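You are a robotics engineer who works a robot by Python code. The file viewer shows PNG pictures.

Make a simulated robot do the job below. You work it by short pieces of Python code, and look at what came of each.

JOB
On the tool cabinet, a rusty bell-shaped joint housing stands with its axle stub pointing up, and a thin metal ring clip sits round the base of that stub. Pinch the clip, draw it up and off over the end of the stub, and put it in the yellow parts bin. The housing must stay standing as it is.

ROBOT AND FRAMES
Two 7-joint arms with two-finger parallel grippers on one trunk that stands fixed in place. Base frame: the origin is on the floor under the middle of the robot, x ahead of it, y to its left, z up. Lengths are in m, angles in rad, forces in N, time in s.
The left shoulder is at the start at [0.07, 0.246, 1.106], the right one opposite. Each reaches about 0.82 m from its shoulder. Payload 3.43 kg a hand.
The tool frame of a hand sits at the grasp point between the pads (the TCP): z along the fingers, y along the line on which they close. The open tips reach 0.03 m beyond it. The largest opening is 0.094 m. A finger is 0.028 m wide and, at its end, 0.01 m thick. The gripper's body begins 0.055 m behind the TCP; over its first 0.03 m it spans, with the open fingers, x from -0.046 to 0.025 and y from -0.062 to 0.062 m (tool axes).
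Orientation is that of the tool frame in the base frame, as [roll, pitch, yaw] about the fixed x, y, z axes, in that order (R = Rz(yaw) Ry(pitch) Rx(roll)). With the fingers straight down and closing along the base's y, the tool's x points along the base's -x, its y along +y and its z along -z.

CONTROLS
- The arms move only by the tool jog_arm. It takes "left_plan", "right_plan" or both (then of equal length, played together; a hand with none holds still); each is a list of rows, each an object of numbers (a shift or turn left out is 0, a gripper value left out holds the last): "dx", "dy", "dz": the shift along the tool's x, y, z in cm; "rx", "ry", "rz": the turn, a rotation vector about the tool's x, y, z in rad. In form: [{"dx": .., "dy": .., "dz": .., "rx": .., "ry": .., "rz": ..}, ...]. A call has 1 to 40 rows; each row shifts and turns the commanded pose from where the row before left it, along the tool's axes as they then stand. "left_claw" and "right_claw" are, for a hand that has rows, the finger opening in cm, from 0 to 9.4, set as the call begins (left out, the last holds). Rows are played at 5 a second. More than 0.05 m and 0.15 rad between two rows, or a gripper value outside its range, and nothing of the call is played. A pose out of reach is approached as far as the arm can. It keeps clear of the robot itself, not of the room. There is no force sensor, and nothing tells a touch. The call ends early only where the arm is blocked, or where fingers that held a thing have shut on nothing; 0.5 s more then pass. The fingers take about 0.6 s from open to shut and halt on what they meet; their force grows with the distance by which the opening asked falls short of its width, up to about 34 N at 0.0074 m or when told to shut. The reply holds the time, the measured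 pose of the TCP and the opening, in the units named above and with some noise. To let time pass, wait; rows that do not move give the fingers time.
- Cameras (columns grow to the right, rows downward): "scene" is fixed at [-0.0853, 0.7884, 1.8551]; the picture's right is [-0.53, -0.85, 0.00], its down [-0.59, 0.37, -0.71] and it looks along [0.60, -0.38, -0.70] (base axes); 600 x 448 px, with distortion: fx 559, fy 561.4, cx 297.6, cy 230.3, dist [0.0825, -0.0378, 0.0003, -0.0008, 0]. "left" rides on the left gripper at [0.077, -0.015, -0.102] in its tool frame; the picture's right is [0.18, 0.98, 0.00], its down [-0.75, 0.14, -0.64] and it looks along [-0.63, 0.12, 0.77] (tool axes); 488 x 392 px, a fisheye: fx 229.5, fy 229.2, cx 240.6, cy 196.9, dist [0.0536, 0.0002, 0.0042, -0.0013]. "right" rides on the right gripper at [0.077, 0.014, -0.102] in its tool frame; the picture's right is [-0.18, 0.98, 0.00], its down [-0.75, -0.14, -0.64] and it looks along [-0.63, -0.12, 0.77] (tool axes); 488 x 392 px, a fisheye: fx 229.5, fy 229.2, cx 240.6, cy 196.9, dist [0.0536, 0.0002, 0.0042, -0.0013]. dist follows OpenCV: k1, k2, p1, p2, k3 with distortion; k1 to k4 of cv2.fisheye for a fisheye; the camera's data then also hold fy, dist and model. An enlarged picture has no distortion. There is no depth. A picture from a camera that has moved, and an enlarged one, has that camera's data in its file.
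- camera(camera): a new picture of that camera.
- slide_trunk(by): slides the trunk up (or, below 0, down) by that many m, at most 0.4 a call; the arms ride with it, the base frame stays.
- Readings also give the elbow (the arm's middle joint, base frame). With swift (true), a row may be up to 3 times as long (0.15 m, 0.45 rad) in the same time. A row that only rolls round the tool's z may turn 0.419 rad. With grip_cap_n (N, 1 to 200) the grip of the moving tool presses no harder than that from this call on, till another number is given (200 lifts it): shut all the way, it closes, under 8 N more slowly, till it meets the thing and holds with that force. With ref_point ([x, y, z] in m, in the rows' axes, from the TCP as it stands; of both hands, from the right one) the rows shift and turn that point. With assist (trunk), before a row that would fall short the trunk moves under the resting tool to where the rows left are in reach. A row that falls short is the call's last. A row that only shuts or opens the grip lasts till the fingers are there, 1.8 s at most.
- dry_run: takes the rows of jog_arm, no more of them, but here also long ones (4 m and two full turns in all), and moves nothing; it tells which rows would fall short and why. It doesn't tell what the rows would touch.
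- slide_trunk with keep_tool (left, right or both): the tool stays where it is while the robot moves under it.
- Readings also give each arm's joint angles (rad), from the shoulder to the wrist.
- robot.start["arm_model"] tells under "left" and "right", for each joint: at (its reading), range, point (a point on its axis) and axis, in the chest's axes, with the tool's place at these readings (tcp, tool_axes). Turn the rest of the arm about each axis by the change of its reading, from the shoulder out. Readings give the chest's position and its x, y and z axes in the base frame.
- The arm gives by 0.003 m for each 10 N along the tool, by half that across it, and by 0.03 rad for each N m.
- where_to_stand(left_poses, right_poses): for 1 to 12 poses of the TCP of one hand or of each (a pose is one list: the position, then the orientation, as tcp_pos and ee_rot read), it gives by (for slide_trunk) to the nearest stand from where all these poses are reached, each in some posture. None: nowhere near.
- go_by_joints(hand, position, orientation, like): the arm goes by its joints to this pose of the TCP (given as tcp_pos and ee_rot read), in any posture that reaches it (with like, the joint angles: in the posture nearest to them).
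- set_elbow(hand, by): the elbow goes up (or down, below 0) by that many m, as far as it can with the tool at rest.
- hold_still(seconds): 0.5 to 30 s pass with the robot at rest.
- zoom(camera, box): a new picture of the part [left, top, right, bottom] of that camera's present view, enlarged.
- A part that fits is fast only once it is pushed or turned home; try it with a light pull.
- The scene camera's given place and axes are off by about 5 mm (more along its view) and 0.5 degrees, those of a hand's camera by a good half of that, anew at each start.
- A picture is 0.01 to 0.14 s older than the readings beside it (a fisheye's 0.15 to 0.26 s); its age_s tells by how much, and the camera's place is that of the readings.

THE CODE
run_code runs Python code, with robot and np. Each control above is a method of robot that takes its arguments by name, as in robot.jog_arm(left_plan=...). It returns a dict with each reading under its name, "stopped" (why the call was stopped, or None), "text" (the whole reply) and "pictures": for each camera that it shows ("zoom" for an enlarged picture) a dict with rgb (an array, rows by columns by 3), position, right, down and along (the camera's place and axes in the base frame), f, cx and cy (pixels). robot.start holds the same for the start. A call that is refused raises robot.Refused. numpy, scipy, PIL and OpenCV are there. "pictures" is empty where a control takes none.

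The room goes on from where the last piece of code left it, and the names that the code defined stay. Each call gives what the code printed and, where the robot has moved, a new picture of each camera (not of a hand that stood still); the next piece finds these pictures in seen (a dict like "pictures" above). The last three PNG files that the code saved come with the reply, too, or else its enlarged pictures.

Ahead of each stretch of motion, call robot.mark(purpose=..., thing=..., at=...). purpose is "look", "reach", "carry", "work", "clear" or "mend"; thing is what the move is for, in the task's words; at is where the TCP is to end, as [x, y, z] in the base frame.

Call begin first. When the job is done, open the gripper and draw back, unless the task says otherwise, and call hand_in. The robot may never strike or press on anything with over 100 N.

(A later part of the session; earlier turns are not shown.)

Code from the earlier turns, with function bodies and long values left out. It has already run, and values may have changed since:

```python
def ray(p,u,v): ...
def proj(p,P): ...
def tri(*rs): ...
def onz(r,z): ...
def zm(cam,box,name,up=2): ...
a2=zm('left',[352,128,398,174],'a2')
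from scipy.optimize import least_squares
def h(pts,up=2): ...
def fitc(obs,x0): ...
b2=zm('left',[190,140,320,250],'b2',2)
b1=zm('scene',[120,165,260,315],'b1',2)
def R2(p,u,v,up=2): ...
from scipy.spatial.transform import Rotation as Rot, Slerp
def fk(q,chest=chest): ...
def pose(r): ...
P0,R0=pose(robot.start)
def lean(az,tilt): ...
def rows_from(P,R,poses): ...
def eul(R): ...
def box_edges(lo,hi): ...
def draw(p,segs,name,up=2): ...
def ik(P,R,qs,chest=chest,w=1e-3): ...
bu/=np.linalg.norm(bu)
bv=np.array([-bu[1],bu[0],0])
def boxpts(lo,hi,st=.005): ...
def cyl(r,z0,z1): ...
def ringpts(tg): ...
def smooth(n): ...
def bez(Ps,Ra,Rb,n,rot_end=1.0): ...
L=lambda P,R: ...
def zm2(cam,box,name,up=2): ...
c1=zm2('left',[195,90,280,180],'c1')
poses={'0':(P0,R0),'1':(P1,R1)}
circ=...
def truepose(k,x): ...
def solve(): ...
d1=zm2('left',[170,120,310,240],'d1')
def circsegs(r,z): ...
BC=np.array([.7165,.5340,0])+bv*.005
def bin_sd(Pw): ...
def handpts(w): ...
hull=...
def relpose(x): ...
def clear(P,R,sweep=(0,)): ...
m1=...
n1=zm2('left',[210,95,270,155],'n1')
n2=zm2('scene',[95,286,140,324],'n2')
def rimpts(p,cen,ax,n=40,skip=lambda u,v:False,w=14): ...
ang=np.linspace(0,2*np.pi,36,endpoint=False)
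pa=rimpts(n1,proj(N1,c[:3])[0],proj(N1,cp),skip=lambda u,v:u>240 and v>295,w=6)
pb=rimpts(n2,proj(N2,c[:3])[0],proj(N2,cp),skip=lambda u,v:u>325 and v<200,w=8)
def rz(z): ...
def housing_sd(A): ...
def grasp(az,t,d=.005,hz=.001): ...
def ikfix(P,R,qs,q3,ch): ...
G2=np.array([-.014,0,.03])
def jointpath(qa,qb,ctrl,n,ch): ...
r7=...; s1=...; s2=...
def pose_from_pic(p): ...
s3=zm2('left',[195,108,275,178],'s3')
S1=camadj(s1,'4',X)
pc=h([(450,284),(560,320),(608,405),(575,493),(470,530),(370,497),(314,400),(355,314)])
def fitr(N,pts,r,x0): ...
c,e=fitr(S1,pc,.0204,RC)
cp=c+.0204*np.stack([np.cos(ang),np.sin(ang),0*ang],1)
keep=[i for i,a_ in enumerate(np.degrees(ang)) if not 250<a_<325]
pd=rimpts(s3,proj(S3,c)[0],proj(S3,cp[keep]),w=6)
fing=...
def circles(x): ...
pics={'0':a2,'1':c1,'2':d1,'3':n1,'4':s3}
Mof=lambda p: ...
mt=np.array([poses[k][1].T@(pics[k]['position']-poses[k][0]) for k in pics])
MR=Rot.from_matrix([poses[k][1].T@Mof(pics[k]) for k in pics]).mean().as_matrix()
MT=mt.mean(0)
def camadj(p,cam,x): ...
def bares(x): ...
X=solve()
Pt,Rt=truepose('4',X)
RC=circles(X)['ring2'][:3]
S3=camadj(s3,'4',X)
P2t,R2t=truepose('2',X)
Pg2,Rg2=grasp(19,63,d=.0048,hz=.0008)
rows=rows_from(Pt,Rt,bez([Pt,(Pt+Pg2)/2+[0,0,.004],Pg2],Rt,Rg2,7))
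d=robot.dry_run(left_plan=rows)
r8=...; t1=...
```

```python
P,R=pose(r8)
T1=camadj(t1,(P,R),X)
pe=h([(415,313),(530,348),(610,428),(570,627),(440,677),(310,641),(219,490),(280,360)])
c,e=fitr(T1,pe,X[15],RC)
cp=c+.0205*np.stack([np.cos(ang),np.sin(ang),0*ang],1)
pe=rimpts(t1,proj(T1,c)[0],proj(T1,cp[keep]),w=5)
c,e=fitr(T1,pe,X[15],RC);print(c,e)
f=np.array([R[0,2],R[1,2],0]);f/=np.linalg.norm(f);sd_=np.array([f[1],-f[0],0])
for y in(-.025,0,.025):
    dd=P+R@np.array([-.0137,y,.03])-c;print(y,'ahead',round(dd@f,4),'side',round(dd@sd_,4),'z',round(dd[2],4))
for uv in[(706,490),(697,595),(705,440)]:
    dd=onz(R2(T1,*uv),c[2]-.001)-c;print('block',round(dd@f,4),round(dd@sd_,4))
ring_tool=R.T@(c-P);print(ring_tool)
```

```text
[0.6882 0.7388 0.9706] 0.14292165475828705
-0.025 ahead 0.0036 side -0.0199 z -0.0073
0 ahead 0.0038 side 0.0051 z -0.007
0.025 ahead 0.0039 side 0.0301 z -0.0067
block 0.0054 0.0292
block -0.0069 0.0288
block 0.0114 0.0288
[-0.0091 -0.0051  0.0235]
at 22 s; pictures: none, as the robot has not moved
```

```python
dl=f*.001-sd_*.0006+[0,0,-.0013]
robot.mark(purpose='mend',thing='ring clip, pinched anew across the screw block',at=list(map(float,P+dl)))
rows=rows_from(P,R,[(P+dl,R)])+[{'dx':0.0}]*4
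r9=robot.jog_arm(left_plan=rows,left_claw=0,grip_cap_n=20);print(r9['text'])
u1=zm2('left',[165,120,305,240],'u1')
def ring_in_hand(p,rt):
    P,R=pose(r8);T=camadj(p,(P,R),X);c=P+R@rt
    kp=[i for i,a_ in enumerate(np.degrees(ang)) if (a_<70 or a_>335 or 150<a_<245)]
    for w in (9,5):
        cp=c+.0205*np.stack([np.cos(ang),np.sin(ang),0*ang],1)
        c,e=fitr(T,rimpts(p,proj(T,c)[0],proj(T,cp[kp]),w=w),X[15],c)
    return R.T@(c-P),e
rt1,e=ring_in_hand(u1,ring_tool);print(rt1,e)
```

```text
time_s: 23.2
left_tcp_pos: [0.6749, 0.7288, 0.988]
left_ee_rot: [3.117, -1.102, 0.352]
left_gripper_width: 0.0484
left_joint angles: [1.791, 0.658, -0.497, 0.515, -1.758, 0.595, -1.504]
left_elbow: [0.2906, 0.4369, 1.1494]
right_tcp_pos: [0.3562, 0.0307, 1.2966]
right_ee_rot: [3.141, -0.001, 3.141]
right_gripper_width: 0.0941
right_joint angles: [2.498, 0.148, 1.531, 1.279, 1.52, 2.428, -2.806]
right_elbow: [0.2469, -0.259, 1.3621]
left joints allow a turn about the tool's z of: [1.571, -4.538]
trunk travel left (down, up): [-0.706, 0.134]
chest position: [-0.0001, 0.0005, 1.1274]
chest axes: [[1.0, 0.0, 0.0], [0.0, 1.0, -0.0002], [0.0, 0.0002, 1.0]]
u1 753.5 [0.6159 0.7258 1.1012] [ 0.4194  0.0076 -0.9078] None None
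[-0.0084 -0.0045  0.0208] 0.13009770164746756
at 23 s; pictures: scene, left, u1.png
```

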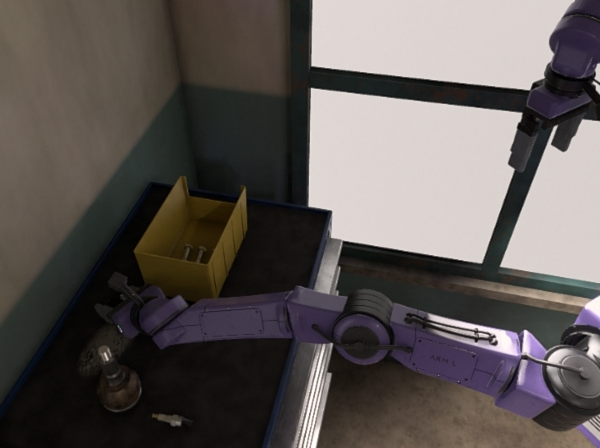

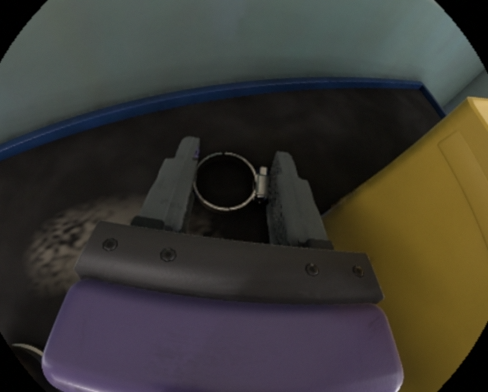

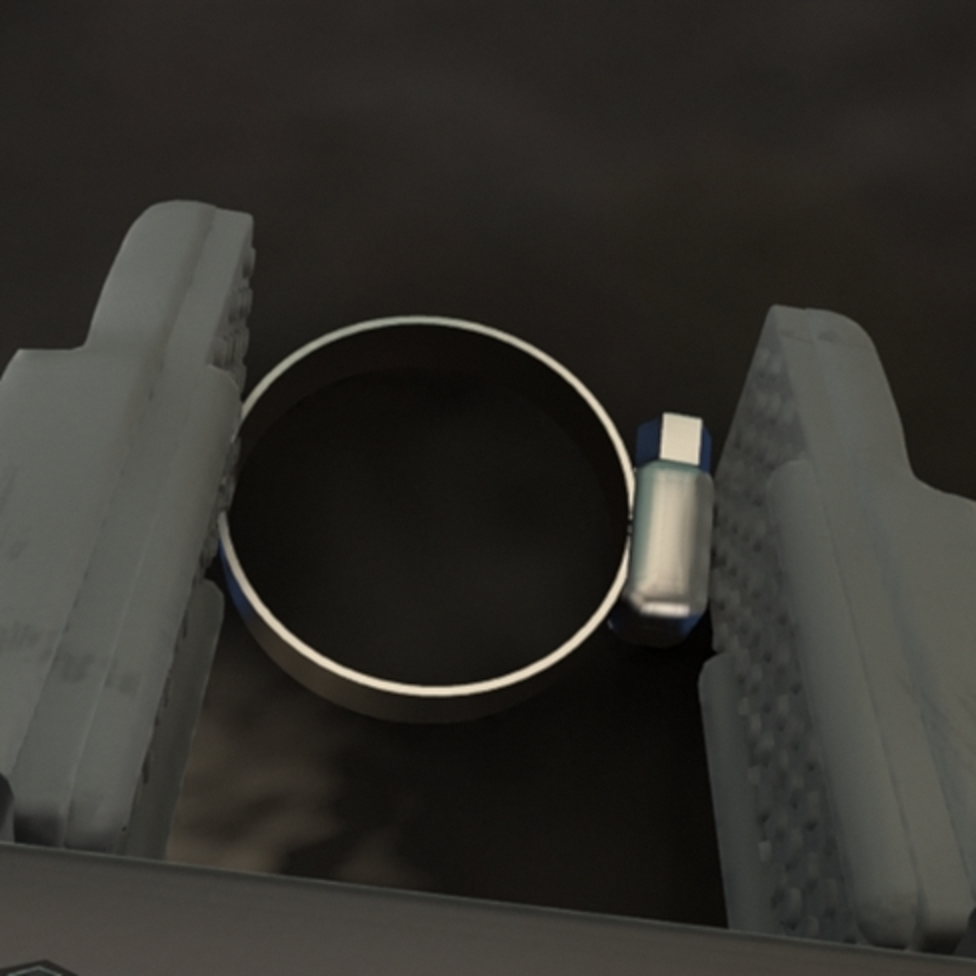

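```python
B1=camadj(b1,'s',X);B2=camadj(b2,'0',X);M1=camadj(m1,'3',X)
for n,rays in [('near-left top',[R2(B1,705,594),R2(B2,680,370)]),('far-left top',[R2(B1,266,516),R2(M1,462,419)]),('near-right top',[R2(B1,924,126),R2(B2,75,678)]),('far-right top',[R2(B1,545,66),R2(M1,873,643)]),('bolt end',[R2(B2,580,456),R2(M1,485,566)])]:
    A,e=tri(*rays);print(n,A,np.round(e,4),round((A-BC)@bu,4),round((A-BC)@bv,4))
P,R=pose(r9);ch=np.array(r9['chest position']);qn=np.array(r9['left_joint angles'])
RP2=(cyl(.021,-.009,.001))@R+rt1
ALL=np.vstack([handpts(.049),hull,RP2])
tipat=lambda u,v,z:BC+bu*u+bv*v+[0,0,z]
t0=P+R@G2;print((t0-BC)@bu,(t0-BC)@bv)
RA=lean(22,63);tA=tipat(-.165,.035,1.112)
segA=[(t-r_@G2,r_) for t,r_ in bez([t0,tipat(-.168,.105,.99),tipat(-.19,.04,1.02),tA],R,RA,11)]
RB=lean(45,45);tB=tipat(-.057,.032,1.098);PB=tB-RB@G2
RC_=lean(45,39.5)@Rot.from_rotvec([np.radians(1.5),0,0]).as_matrix();tC=tipat(-.057,.039,1.015)
segC=[(t-r_@G2,r_) for t,r_ in bez([tB,tC],RB,RC_,8,rot_end=.6)]
for q3 in [-.35,-.45,-.55]:
    qA,_=ikfix(*segA[-1],qn,q3,ch);qB,e=ikfix(PB,RB,np.array([2.2,.3,-.46,.8,-.2,-.8,-2.3]),-.42,ch)
    segB,qs=jointpath(qA,qB,[tA,tipat(-.15,.033,1.135),tipat(-.06,.03,1.135),tB],12,ch)
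    print(q3,qA.round(2),qB.round(2),robot.dry_run(left_plan=rows_from(P,R,segA+segB+segC))['text'])
    if q3==-.45:
        for p_,r_ in segA+segB+segC:
            t=p_+r_@G2;print(np.round([(t-BC)@bu,(t-BC)@bv,t[2]],3),np.degrees(eul(r_)).round(0),clear(p_,r_).round(3),round(housing_sd(ALL@r_.T+p_),3))
```

```text
near-left top [0.5898 0.5679 1.0841] [0.0007 0.0007] -0.1128 -0.072
far-left top [0.6939 0.6714 1.0827] [0.0002 0.0002] -0.114 0.0748
near-right top [0.7508 0.4048 1.084 ] [0.0001 0.0001] 0.1164 -0.0707
far-right top [0.8612 0.5037 1.0777] [0. 0.] 0.1228 0.0772
bolt end [0.7113 0.582  0.9735] [0.0001 0.0001] -0.038 0.0249
-0.15933273396642353 0.11976518124349296
-0.35 [ 2.76  0.72 -0.35  1.28 -3.09  0.18 -0.68] [ 2.23  0.29 -0.42  0.75  0.07 -0.83 -2.48] every row is in reach
-0.45 [ 2.71  0.62 -0.45  1.28 -2.46  0.23 -1.19] [ 2.23  0.29 -0.42  0.75  0.07 -0.83 -2.48] every row is in reach
[-0.161  0.117  0.967] [179. -63.  20.] [0.07  0.017 0.017 0.236] 0.034
[-0.163  0.111  0.974] [179. -63.  20.] [0.069 0.017 0.017 0.238] 0.037
[-0.167  0.103  0.982] [179. -63.  21.] [0.068 0.016 0.016 0.24 ] 0.035
[-0.17   0.092  0.993] [179. -63.  21.] [0.067 0.015 0.015 0.242] 0.037
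[-0.173  0.08   1.006] [179. -63.  21.] [0.063 0.014 0.014 0.245] 0.043
[-0.176  0.067  1.021] [179. -63.  21.] [0.059 0.018 0.017 0.248] 0.051
[-0.177  0.056  1.039] [180. -63.  21.] [0.055 0.025 0.017 0.248] 0.063
[-0.175  0.046  1.058] [180. -63.  22.] [0.05  0.032 0.016 0.247] 0.069
[-0.173  0.04   1.078] [180. -63.  22.] [0.048 0.04  0.016 0.245] 0.075
[-0.169  0.036  1.097] [180. -63.  22.] [0.055 0.048 0.017 0.243] 0.083
[-0.165  0.035  1.112] [180. -63.  22.] [0.064 0.051 0.027 0.242] 0.093
[-0.162  0.035  1.115] [178. -64.  26.] [0.063 0.052 0.03  0.24 ] 0.098
[-0.157  0.034  1.119] [179. -65.  28.] [0.061 0.051 0.033 0.234] 0.107
[-0.148  0.034  1.123] [-176.  -66.   26.] [0.053 0.049 0.035 0.225] 0.122
[-0.136  0.033  1.126] [-167.  -65.   22.] [0.046 0.048 0.037 0.213] 0.142
[-0.122  0.033  1.128] [-159.  -64.   18.] [0.044 0.047 0.038 0.199] 0.161
[-0.106  0.032  1.127] [-154.  -62.   17.] [0.044 0.047 0.04  0.18 ] 0.177
[-0.091  0.032  1.125] [-153.  -60.   20.] [0.045 0.045 0.043 0.161] 0.191
[-0.078  0.031  1.122] [-157.  -58.   26.] [0.046 0.041 0.041 0.146] 0.203
[-0.068  0.031  1.116] [-163.  -55.   33.] [0.048 0.037 0.036 0.137] 0.212
[-0.062  0.031  1.11 ] [-170.  -51.   38.] [0.05  0.031 0.03  0.133] 0.216
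[-0.058  0.032  1.103] [-176.  -48.   42.] [0.052 0.027 0.024 0.132] 0.215
[-0.057  0.032  1.098] [-180.  -45.   45.] [0.052 0.024 0.02  0.131] 0.213
[-0.057  0.033  1.091] [-180.  -44.   45.] [0.047 0.022 0.017 0.131] 0.211
[-0.057  0.033  1.081] [-179.  -43.   45.] [0.041 0.019 0.016 0.129] 0.208
[-0.057  0.034  1.069] [-179.  -42.   45.] [0.034 0.014 0.016 0.125] 0.205
[-0.057  0.035  1.056] [-179.  -40.   45.] [0.028 0.012 0.016 0.121] 0.202
[-0.057  0.037  1.044] [-178.  -40.   45.] [0.023 0.011 0.016 0.119] 0.2
[-0.057  0.038  1.032] [-178.  -40.   45.] [0.016 0.01  0.011 0.118] 0.199
[-0.057  0.038  1.022] [-178.  -40.   45.] [0.01  0.009 0.01  0.118] 0.199
[-0.057  0.039  1.015] [-178.  -40.   45.] [0.007 0.008 0.01  0.117] 0.199
-0.55 [ 2.64  0.53 -0.55  1.28 -2.1   0.32 -1.46] [ 2.23  0.29 -0.42  0.75  0.07 -0.83 -2.48] every row is in reach
at 23 s; pictures: scene
```

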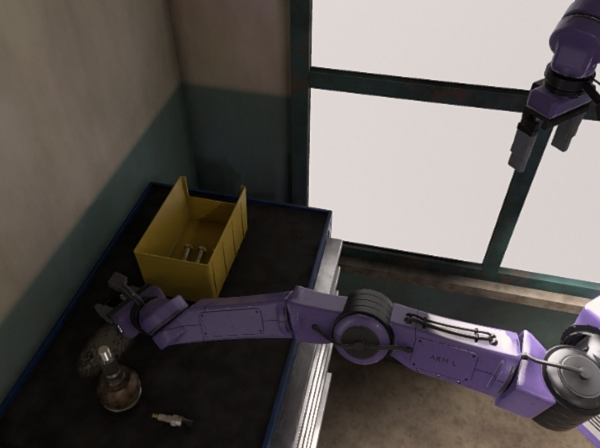

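```python
from scipy.interpolate import make_interp_spline
def arc(pts,n):
    pts=np.array(pts);s=np.r_[0,np.cumsum(np.linalg.norm(np.diff(pts,axis=0),axis=1))];s/=s[-1]
    return make_interp_spline(s,pts,k=3,bc_type='natural')(smooth(n))
def jointarc(qa,qb,tips,ss,ch):
    out=[];qs=[]
    for s,tp in zip(ss,tips):
        q=qa*(1-s)+qb*s
        def res(x):
            qq=q.copy();qq[[0,1,3]]=x;p,r,_=fk(qq,ch);return p+r@G2-tp
        q[[0,1,3]]=least_squares(res,q[[0,1,3]]).x
        out.append(fk(q,ch)[:2]);qs.append(q)
    return out,qs
qa,_=ikfix(P,R,qn,qn[2],ch);qB,e=ikfix(PB,RB,qB,-.46,ch)
n=22
tips=arc([t0,tipat(-.170,.100,.985),tipat(-.184,.06,1.04),tipat(-.172,.04,1.095),tipat(-.125,.033,1.122),tipat(-.078,.031,1.117),tB],n)
segAB,qs=jointarc(qa,qB,tips,smooth(n),ch)
for (p_,r_),q in zip(segAB,qs):
    t=p_+r_@G2;print(np.round([(t-BC)@bu,(t-BC)@bv,t[2]],3),'az/tilt/roll',np.degrees([np.arctan2(r_[1,2],r_[0,2]),np.arccos(-r_[2,2]),np.arcsin(r_[2,1])]).round(0),q.round(2),clear(p_,r_).min().round(3),round(housing_sd(ALL@r_.T+p_),3))
print(robot.dry_run(left_plan=rows_from(P,R,segAB+segC))['text'])
```

```text
[-0.162  0.115  0.967] az/tilt/roll [20. 63.  4.] [ 1.86  0.64 -0.5   0.61 -1.72  0.56 -1.52] 0.017 0.035
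[-0.165  0.11   0.974] az/tilt/roll [21. 64.  7.] [ 1.95  0.63 -0.49  0.73 -1.66  0.52 -1.55] 0.018 0.038
[-0.168  0.103  0.981] az/tilt/roll [23. 64. 10.] [ 2.04  0.62 -0.49  0.83 -1.59  0.46 -1.58] 0.018 0.039
[-0.172  0.096  0.99 ] az/tilt/roll [25. 64. 12.] [ 2.12  0.61 -0.49  0.93 -1.51  0.41 -1.63] 0.019 0.042
[-0.176  0.088  1.   ] az/tilt/roll [27. 65. 14.] [ 2.21  0.6  -0.49  1.02 -1.42  0.34 -1.67] 0.021 0.047
[-0.179  0.079  1.01 ] az/tilt/roll [29. 64. 16.] [ 2.29  0.59 -0.49  1.1  -1.33  0.27 -1.72] 0.023 0.051
[-0.182  0.07   1.022] az/tilt/roll [32. 64. 17.] [ 2.36  0.58 -0.49  1.17 -1.24  0.2  -1.77] 0.026 0.057
[-0.184  0.062  1.036] az/tilt/roll [34. 63. 18.] [ 2.43  0.57 -0.48  1.22 -1.13  0.12 -1.83] 0.028 0.063
[-0.184  0.055  1.051] az/tilt/roll [36. 62. 19.] [ 2.49  0.55 -0.48  1.26 -1.03  0.05 -1.88] 0.029 0.067
[-0.183  0.049  1.066] az/tilt/roll [38. 61. 18.] [ 2.54  0.53 -0.48  1.28 -0.92 -0.03 -1.94] 0.028 0.075
[-0.179  0.044  1.082] az/tilt/roll [40. 60. 17.] [ 2.56  0.5  -0.48  1.28 -0.82 -0.12 -2.  ] 0.024 0.09
[-0.171  0.04   1.096] az/tilt/roll [42. 59. 15.] [ 2.56  0.45 -0.48  1.27 -0.71 -0.2  -2.06] 0.025 0.102
[-0.16   0.037  1.107] az/tilt/roll [44. 58. 12.] [ 2.55  0.41 -0.47  1.24 -0.6  -0.28 -2.11] 0.028 0.117
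[-0.146  0.035  1.115] az/tilt/roll [45. 57.  9.] [ 2.52  0.36 -0.47  1.2  -0.5  -0.35 -2.17] 0.032 0.133
[-0.131  0.033  1.121] az/tilt/roll [47. 56.  7.] [ 2.48  0.32 -0.47  1.15 -0.4  -0.43 -2.22] 0.034 0.149
[-0.115  0.032  1.123] az/tilt/roll [47. 54.  5.] [ 2.45  0.3  -0.47  1.09 -0.3  -0.5  -2.28] 0.034 0.165
[-0.101  0.032  1.124] az/tilt/roll [48. 53.  3.] [ 2.41  0.28 -0.47  1.03 -0.21 -0.57 -2.32] 0.034 0.179
[-0.088  0.031  1.121] az/tilt/roll [47. 51.  2.] [ 2.37  0.26 -0.46  0.97 -0.12 -0.64 -2.37] 0.032 0.192
[-0.077  0.031  1.116] az/tilt/roll [47. 49.  1.] [ 2.33  0.26 -0.46  0.91 -0.04 -0.69 -2.41] 0.029 0.202
[-0.069  0.031  1.11 ] az/tilt/roll [46. 48.  1.] [ 2.29  0.26 -0.46  0.85  0.03 -0.75 -2.45] 0.023 0.207
[-0.062  0.032  1.104] az/tilt/roll [46. 46.  0.] [ 2.25  0.27 -0.46  0.8   0.09 -0.79 -2.48] 0.02 0.21
[-0.057  0.032  1.098] az/tilt/roll [45. 45. -0.] [ 2.22  0.27 -0.46  0.75  0.13 -0.83 -2.51] 0.02 0.213
every row is in reach
at 23 s; pictures: scene
```

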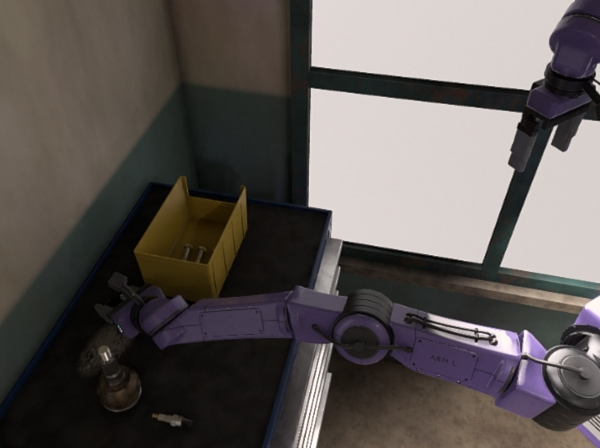

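```python
def level(r_): return lean(*np.degrees([np.arctan2(r_[1,2],r_[0,2]),np.arccos(-r_[2,2])]))
segAB2=[(p_,level(r_)) for p_,r_ in segAB]
cl=[round(float(clear(*pp).min()),3) for pp in segAB2];print(cl)
d=robot.dry_run(left_plan=rows_from(P,R,segAB2+segC));print(d['text'])
if 'every row' in d['text'] and min(cl)>.013:
    robot.mark(purpose='carry',thing='ring clip to the yellow parts bin',at=list(map(float,segC[-1][0])))
    r10=robot.jog_arm(left_plan=rows_from(P,R,segAB2));print(r10['text']);print(PB,eul(RB))
    v1=zm2('left',[90,40,440,330],'v1')
    v2=zm2('scene',[120,140,270,310],'v2')
    v3=zm2('left',[165,120,305,240],'v3')
    print(ring_in_hand(v3,rt1),rt1)
```

```text
[0.018, 0.019, 0.02, 0.022, 0.023, 0.025, 0.027, 0.029, 0.03, 0.029, 0.026, 0.02, 0.02, 0.028, 0.033, 0.034, 0.034, 0.033, 0.029, 0.024, 0.02, 0.02]
every row is in reach
time_s: 28.1
left_tcp_pos: [0.6963, 0.5926, 1.1272]
left_ee_rot: [3.14, -0.784, 0.784]
left_gripper_width: 0.0484
left_joint angles: [2.265, 0.525, 0.133, 0.752, -0.651, -0.955, -2.194]
left_elbow: [0.2828, 0.3871, 1.2655]
right_tcp_pos: [0.3565, 0.0307, 1.2965]
right_ee_rot: [3.141, -0.001, 3.141]
right_gripper_width: 0.0941
right_joint angles: [2.498, 0.148, 1.531, 1.279, 1.52, 2.428, -2.808]
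right_elbow: [0.2469, -0.259, 1.3621]
left joints allow a turn about the tool's z of: [0.873, -5.76]
trunk travel left (down, up): [-0.706, 0.134]
chest position: [0.0001, 0.0005, 1.1271]
chest axes: [[1.0, 0.0, -0.0003], [0.0, 1.0, -0.0002], [0.0003, 0.0002, 1.0]]
[0.6951 0.5926 1.1291] [3.141592653589793, -0.7853981633974482, 0.7853981633974483]
v1 219.1 [0.6718 0.5904 1.2537] [ 0.1513 -0.0186 -0.9883] None None
v2 1479.3 [-0.0853  0.7884  1.8551] [ 0.6041 -0.379  -0.701 ] None None
v3 753.5 [0.6718 0.5904 1.2537] [ 0.1513 -0.0186 -0.9883] None None
(array([-0.0083, -0.0045,  0.021 ]), np.float64(0.118078316028696)) [-0.0084 -0.0045  0.0208]
at 28 s; pictures: scene, left, v1.png, v2.png, v3.png
```

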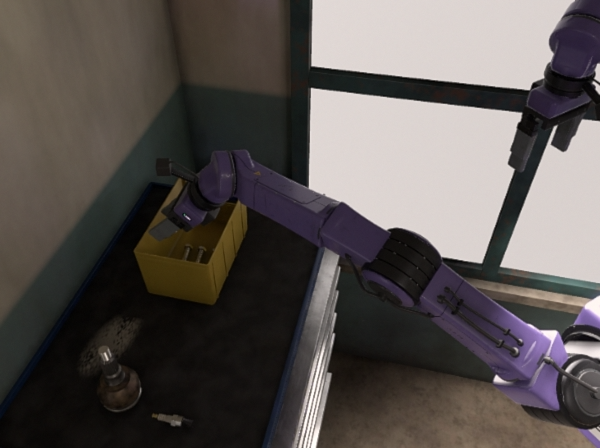

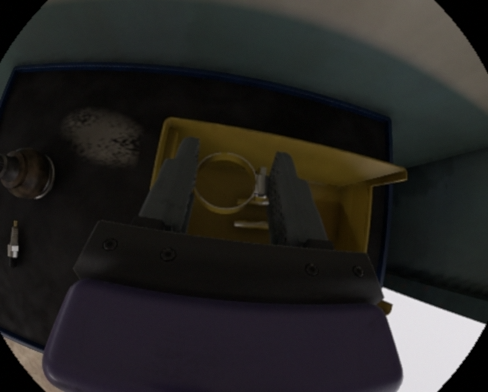

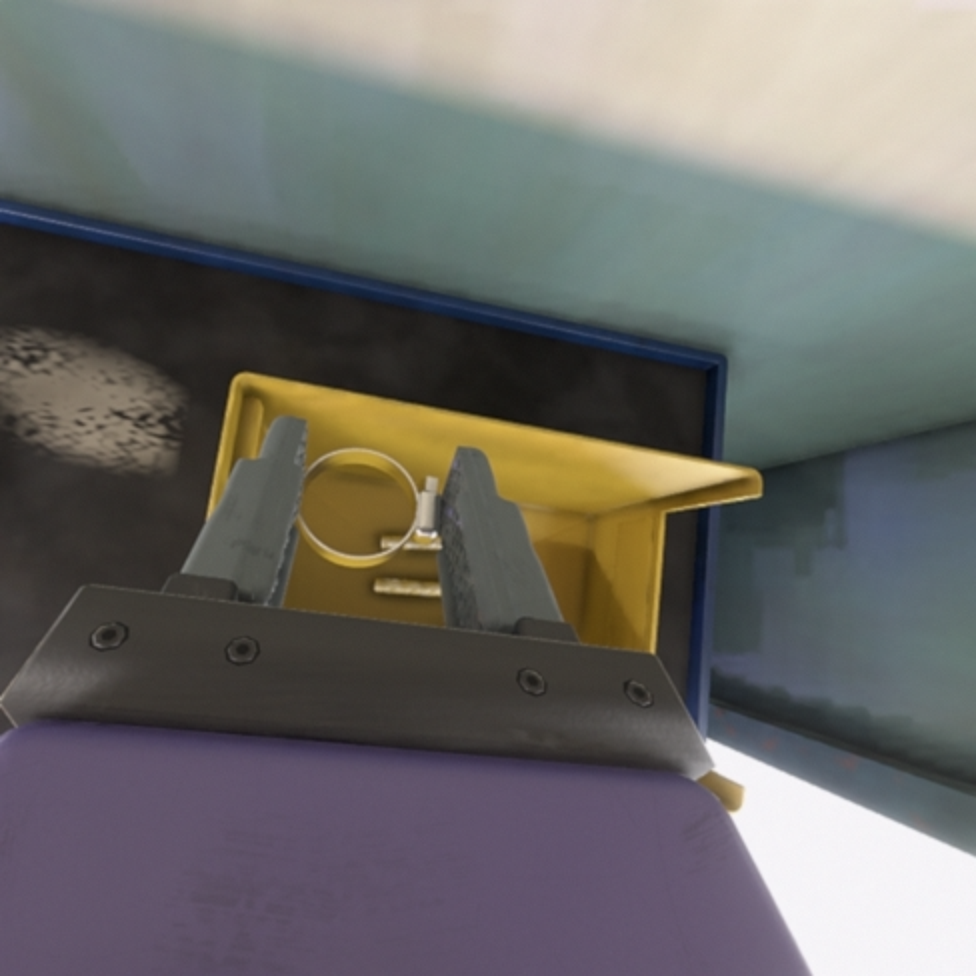

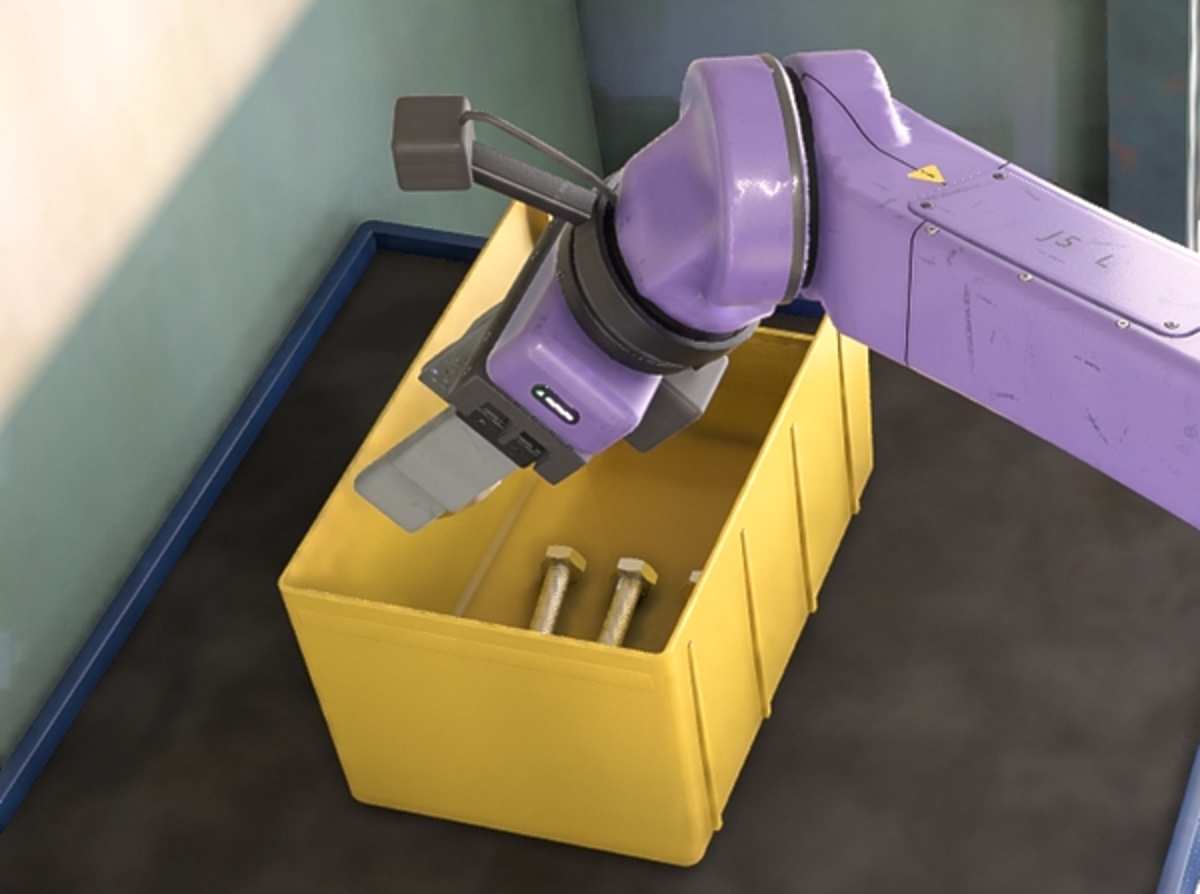

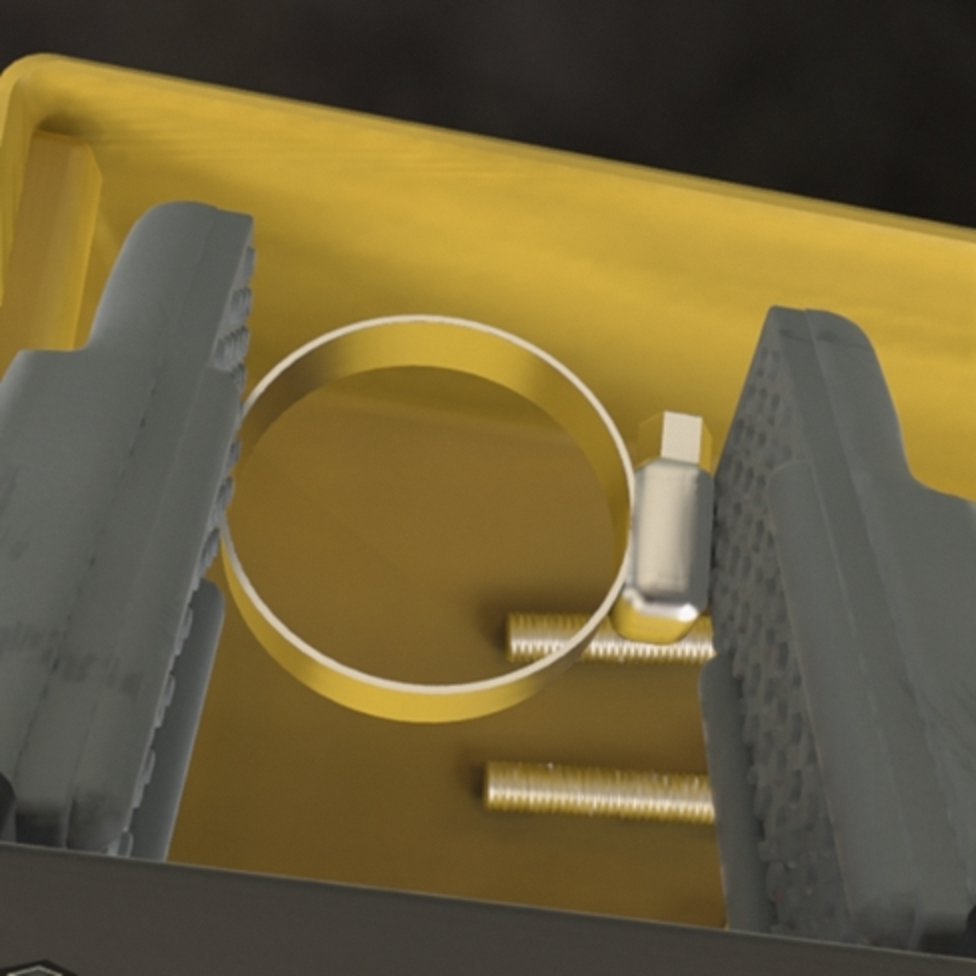

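```python
P,R=pose(r10);P=(P+v3['position']-R@MT)/2
V3=camadj(v3,(P,R),X);V1=camadj(v1,(P,R),X)
uvz=lambda A:np.round([(A-BC)@bu,(A-BC)@bv,A[2]],4)
print('tip',uvz(P+R@G2))
print('corner',uvz(tri(R2(V1,236,374),R2(B1,266,516),R2(M1,462,419))[0]))
for n,p,uv,z in [('far rim',V3,(300,100),1.082),('far rim',V3,(900,215),1.082),('end rim',V1,(226,420),1.082),('end rim',V1,(208,510),1.082),('ledge',V3,(102,180),1.08),('ledge',V3,(102,180),1.06),('ledge',V3,(78,340),1.08),('ledge',V3,(78,340),1.06),('ledge root',V3,(35,130),1.07),('floor edge',V3,(450,425),.966),('bolt1',V3,(508,637),.969),('bolt2',V3,(486,785),.969)]:
    print(n,uvz(onz(R2(p,*uv),z)))
w1=zm2('left',[140,105,215,215],'w1')
w2=zm2('right',[420,150,488,240],'w2')
```

```text
tip [-0.0559  0.0317  1.0967]
corner [-0.1142  0.0747  1.0831]
far rim [-0.0815  0.077   1.082 ]
far rim [-0.0078  0.077   1.082 ]
end rim [-0.1152  0.0563  1.082 ]
end rim [-0.1157  0.0205  1.082 ]
ledge [-0.1025  0.0639  1.08  ]
ledge [-0.1066  0.0706  1.06  ]
ledge [-0.102   0.0448  1.08  ]
ledge [-0.1061  0.0493  1.06  ]
ledge root [-0.1134  0.0719  1.07  ]
floor edge [-0.0532  0.0664  0.966 ]
bolt1 [-0.0363  0.0269  0.969 ]
bolt2 [-0.0364 -0.0015  0.969 ]
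w1 922.2 [0.6718 0.5904 1.2537] [ 0.1513 -0.0186 -0.9883] None None
w2 692.2 [0.2817 0.044  1.3982] [ 0.6296 -0.1183 -0.7679] None None
at 28 s; pictures: w1.png, w2.png
```

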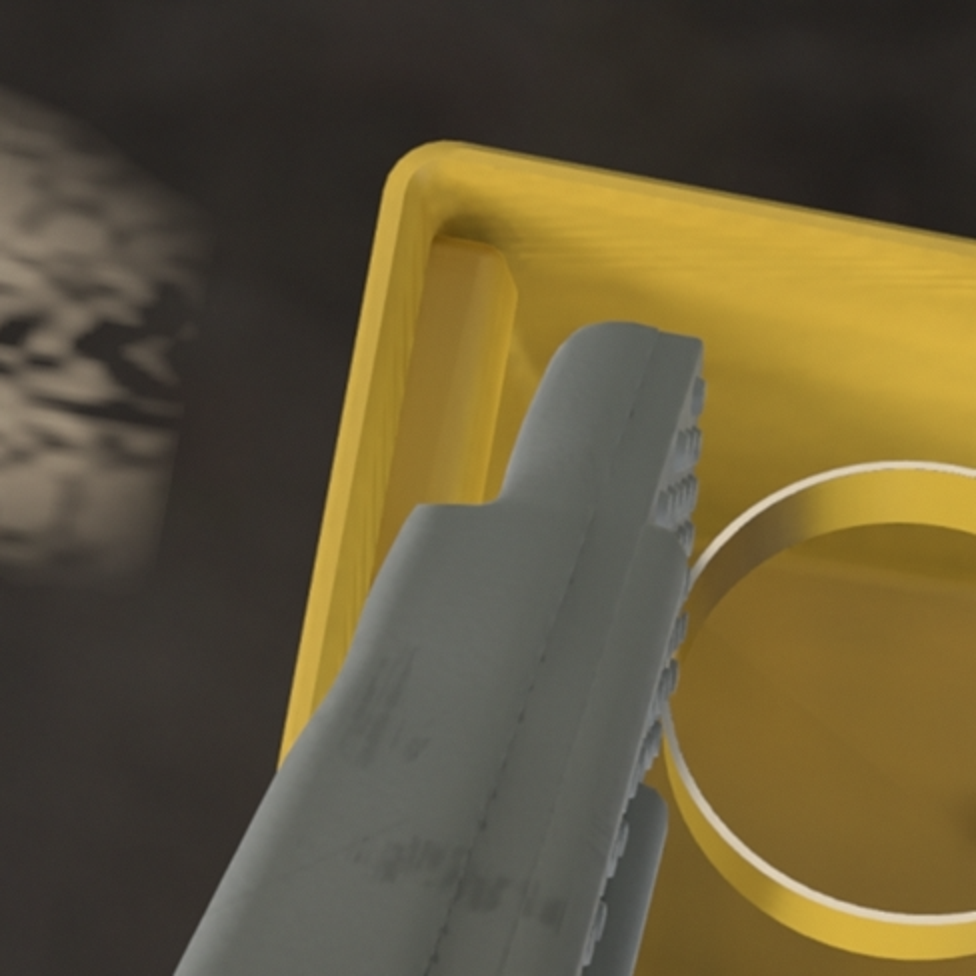

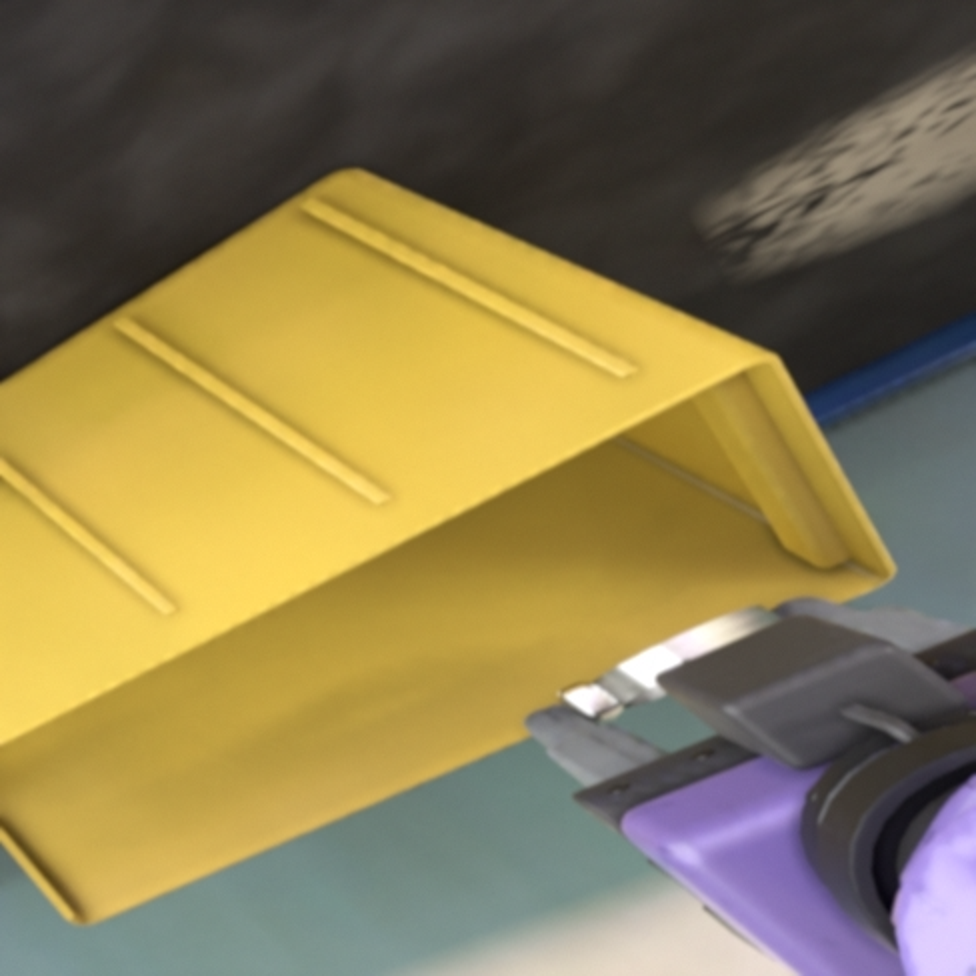

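```python
def bin_sd(Pw):
    q=np.stack([(Pw-BC)@bu,(Pw-BC)@bv,Pw[:,2]],1);ds=[];T=1.084
    for lo,hi in [((-.118,-.075,.96),(.118,-.0695,T)),((-.118,.071,.96),(.118,.077,T)),((-.118,-.075,.96),(-.113,.075,T)),((-.118,-.075,1.05),(-.104,.075,1.069))]:
        lo=np.array(lo);hi=np.array(hi);d=np.abs(q-(lo+hi)/2)-(hi-lo)/2
        ds.append((np.linalg.norm(np.maximum(d,0),axis=1)+np.minimum(d.max(1),0)).min())
    return np.array(ds)
ALL=np.vstack([handpts(.055),hull,RP2]);SH=np.array([.07,.2466,1.1271])
RC_=lean(47,40)@Rot.from_rotvec([np.radians(2),0,0]).as_matrix();tC=tipat(-.0575,.040,1.017)
tb=P+R@G2
segC=[(t-r_@G2,r_) for t,r_ in bez([tb,tipat(-.055,.037,1.05),tC],R,RC_,9,rot_end=.75)]
for pp in segC: print(clear(*pp).round(4),np.linalg.norm(pp[0]-.19*pp[1][:,2]-SH).round(4))
rows=rows_from(P,R,segC)
d=robot.dry_run(left_plan=rows);print(d['text'])
if 'every row' in d['text'] and min(clear(*pp).min() for pp in segC)>.005:
    robot.mark(purpose='carry',thing='ring clip into the yellow parts bin',at=list(map(float,segC[-1][0])))
    r11=robot.jog_arm(left_plan=rows);print(r11['text']);print(segC[-1][0],eul(RC_))
    P,R=pose(r11);print(uvz(P+R@G2),clear(P,R))
    x1=zm2('left',[120,70,400,290],'x1')
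    x2=zm2('scene',[120,140,270,310],'x2')
    x3=zm2('right',[420,150,488,240],'x3')
```

```text
[0.0483 0.0232 0.0159 0.0218] 0.6033
[0.0416 0.0198 0.0148 0.0134] 0.6051
[0.0348 0.0153 0.0145 0.0061] 0.6074
[0.029  0.0125 0.0142 0.0055] 0.6101
[0.0239 0.0106 0.0138 0.0048] 0.6131
[0.0196 0.0089 0.0134 0.0044] 0.6161
[0.0151 0.0078 0.0129 0.0042] 0.6169
[0.0111 0.0071 0.0125 0.0044] 0.6165
[0.0084 0.0067 0.0121 0.0044] 0.6163
every row is in reach
at 28 s; pictures: scene
```

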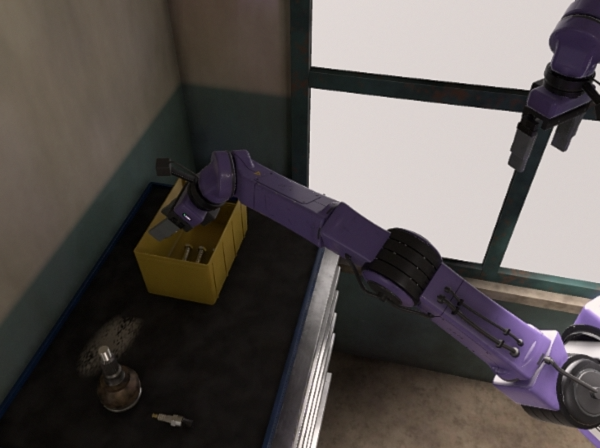

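```python
tC=tipat(-.0565,.0395,1.017)
segC=[(t-r_@G2,r_) for t,r_ in bez([tb,tipat(-.054,.037,1.05),tC],R,RC_,9,rot_end=.75)]
print(np.min([clear(*pp) for pp in segC],0))
robot.mark(purpose='carry',thing='ring clip into the yellow parts bin',at=list(map(float,segC[-1][0])))
r11=robot.jog_arm(left_plan=rows_from(P,R,segC));print(r11['text']);print(segC[-1][0],eul(RC_))
P,R=pose(r11);print(uvz(P+R@G2),clear(P,R))
x1=zm2('left',[120,70,400,290],'x1')
x2=zm2('scene',[120,140,270,310],'x2')
x3=zm2('right',[420,150,488,240],'x3')
```

```text
[0.008  0.0072 0.0131 0.0052]
time_s: 30.5
left_tcp_pos: [0.7037, 0.5989, 1.0488]
left_ee_rot: [-3.104, -0.7, 0.817]
left_gripper_width: 0.0484
left_joint angles: [2.026, 0.511, 0.178, 0.572, -0.565, -1.002, -2.185]
left_elbow: [0.311, 0.3857, 1.2115]
right_tcp_pos: [0.3563, 0.0307, 1.2965]
right_ee_rot: [3.141, -0.001, 3.141]
right_gripper_width: 0.0941
right_joint angles: [2.498, 0.148, 1.531, 1.279, 1.52, 2.428, -2.808]
right_elbow: [0.2469, -0.259, 1.3621]
left joints allow a turn about the tool's z of: [0.873, -5.411]
trunk travel left (down, up): [-0.706, 0.134]
chest position: [-0.0001, 0.0005, 1.1271]
chest axes: [[1.0, 0.0, -0.0001], [0.0, 1.0, -0.0002], [0.0001, 0.0002, 1.0]]
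[0.7038 0.5985 1.049 ] [-3.1066860685499065, -0.698131700797732, 0.8203047484373349]
[-0.0569  0.0398  1.0169] [0.0079 0.007  0.0128 0.0051]
x1 319.6 [0.6899 0.6022 1.1751] [ 0.0772 -0.0502 -0.9958] None None
x2 1479.3 [-0.0853  0.7884  1.8551] [ 0.6041 -0.379  -0.701 ] None None
x3 692.2 [0.2815 0.044  1.3982] [ 0.6297 -0.1183 -0.7679] None None
at 30 s; pictures: scene, left, x1.png, x2.png, x3.png
```

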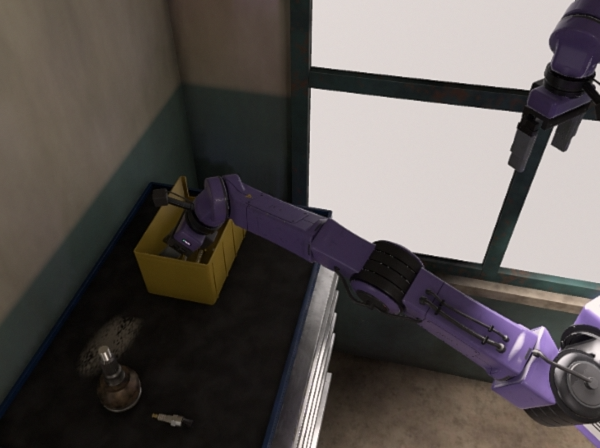

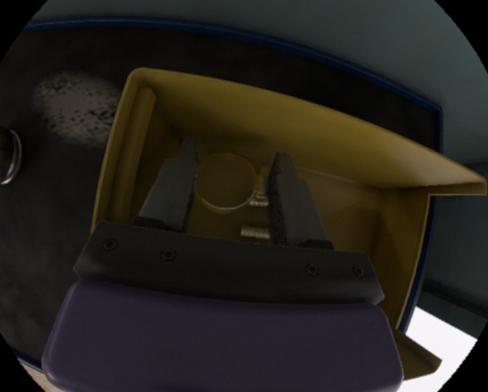

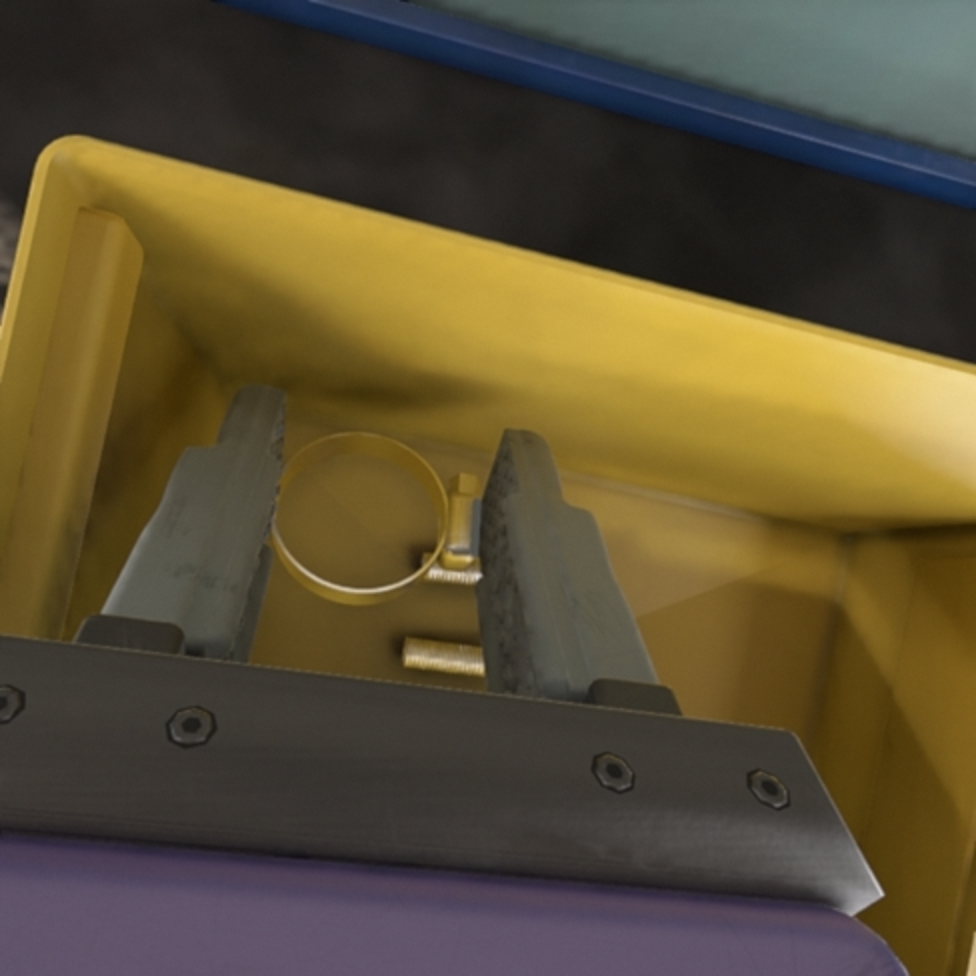

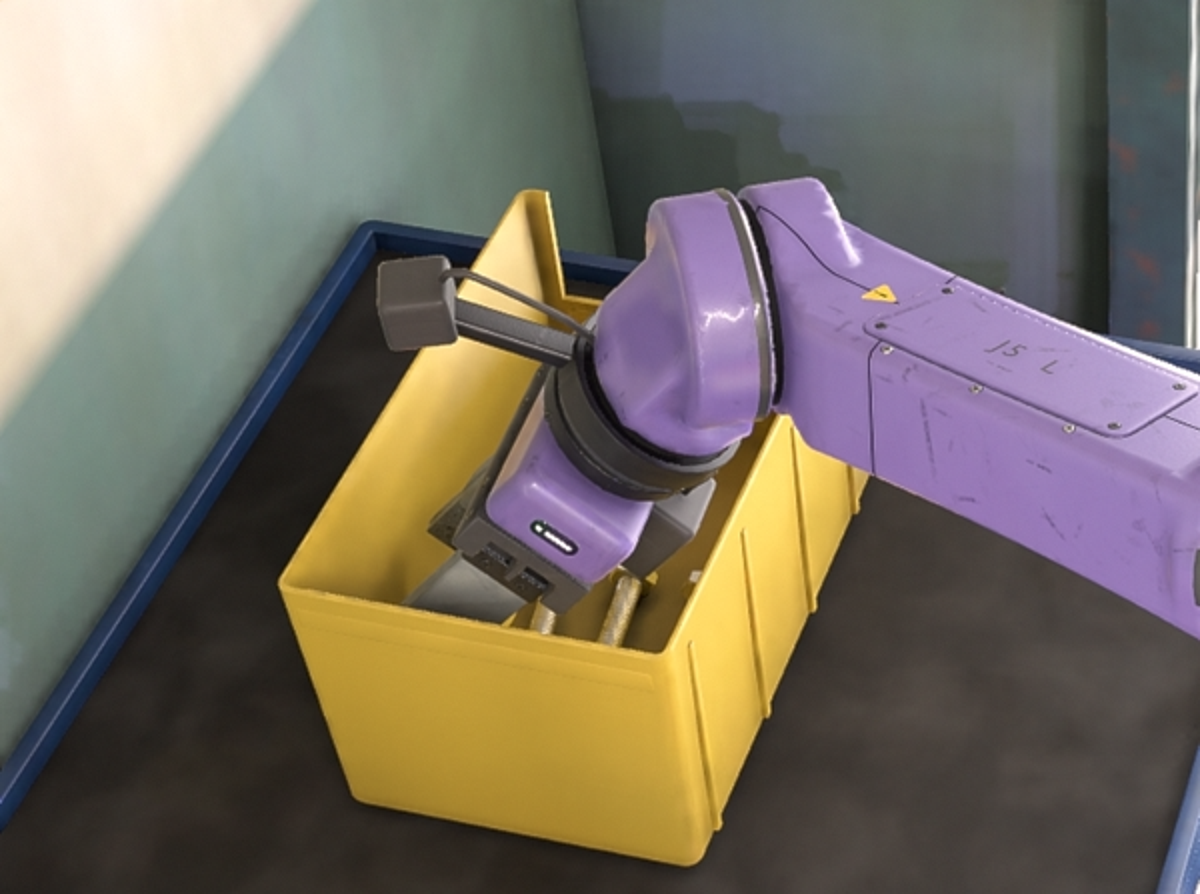

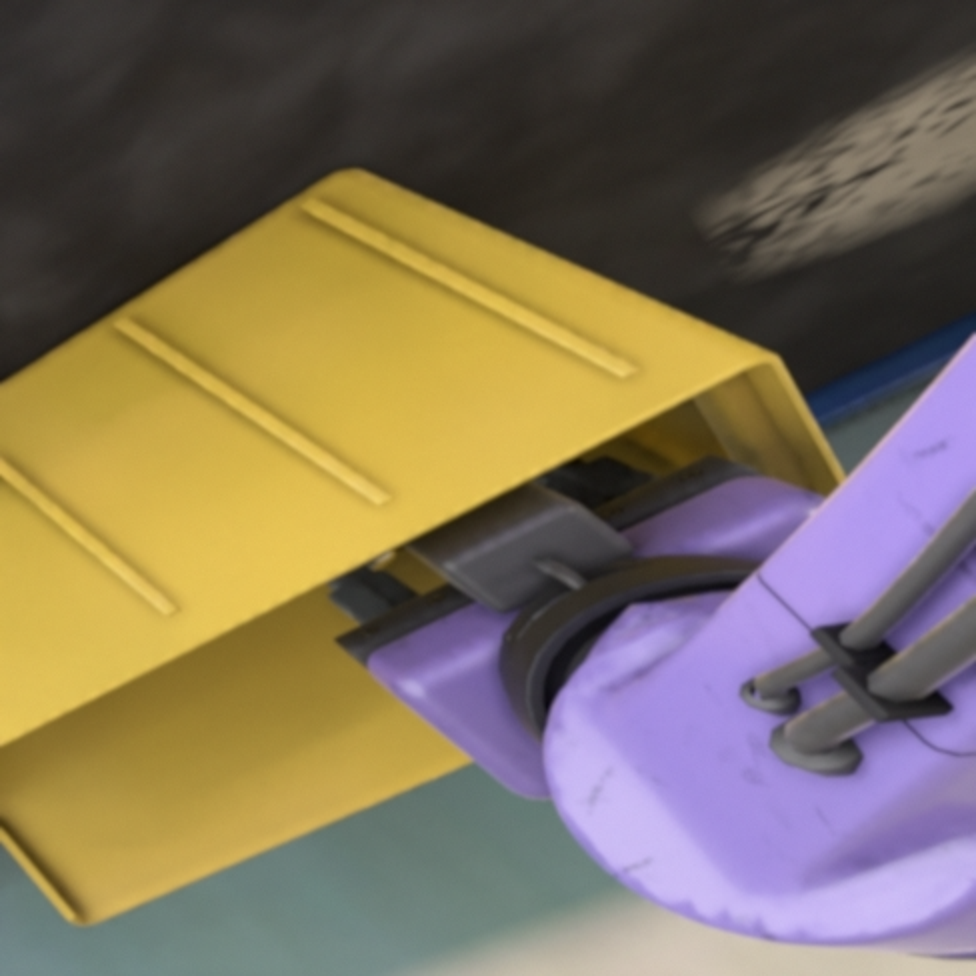

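```python
robot.mark(purpose='clear',thing='ring clip, let go in the yellow parts bin',at=list(map(float,P)))
r12=robot.jog_arm(left_plan=[{'dx':0.0}]*2,left_claw=5.6);print(r12['text'])
y1=zm2('left',[160,110,320,250],'y1')
```

```text
time_s: 31.2
left_tcp_pos: [0.7041, 0.5991, 1.0484]
left_ee_rot: [-3.106, -0.702, 0.826]
left_gripper_width: 0.0563
left_joint angles: [2.018, 0.508, 0.178, 0.557, -0.56, -1.012, -2.178]
left_elbow: [0.3114, 0.3804, 1.2113]
right_tcp_pos: [0.3563, 0.0307, 1.2965]
right_ee_rot: [3.141, -0.001, 3.141]
right_gripper_width: 0.0941
right_joint angles: [2.498, 0.148, 1.531, 1.279, 1.52, 2.428, -2.808]
right_elbow: [0.2469, -0.259, 1.3621]
left joints allow a turn about the tool's z of: [0.873, -5.411]
trunk travel left (down, up): [-0.706, 0.134]
chest position: [-0.0001, 0.0005, 1.1271]
chest axes: [[1.0, 0.0, -0.0001], [0.0, 1.0, -0.0002], [0.0001, 0.0002, 1.0]]
y1 647.9 [0.6902 0.6022 1.1747] [ 0.0775 -0.0501 -0.9958] None None
at 31 s; pictures: scene, left, y1.png
```

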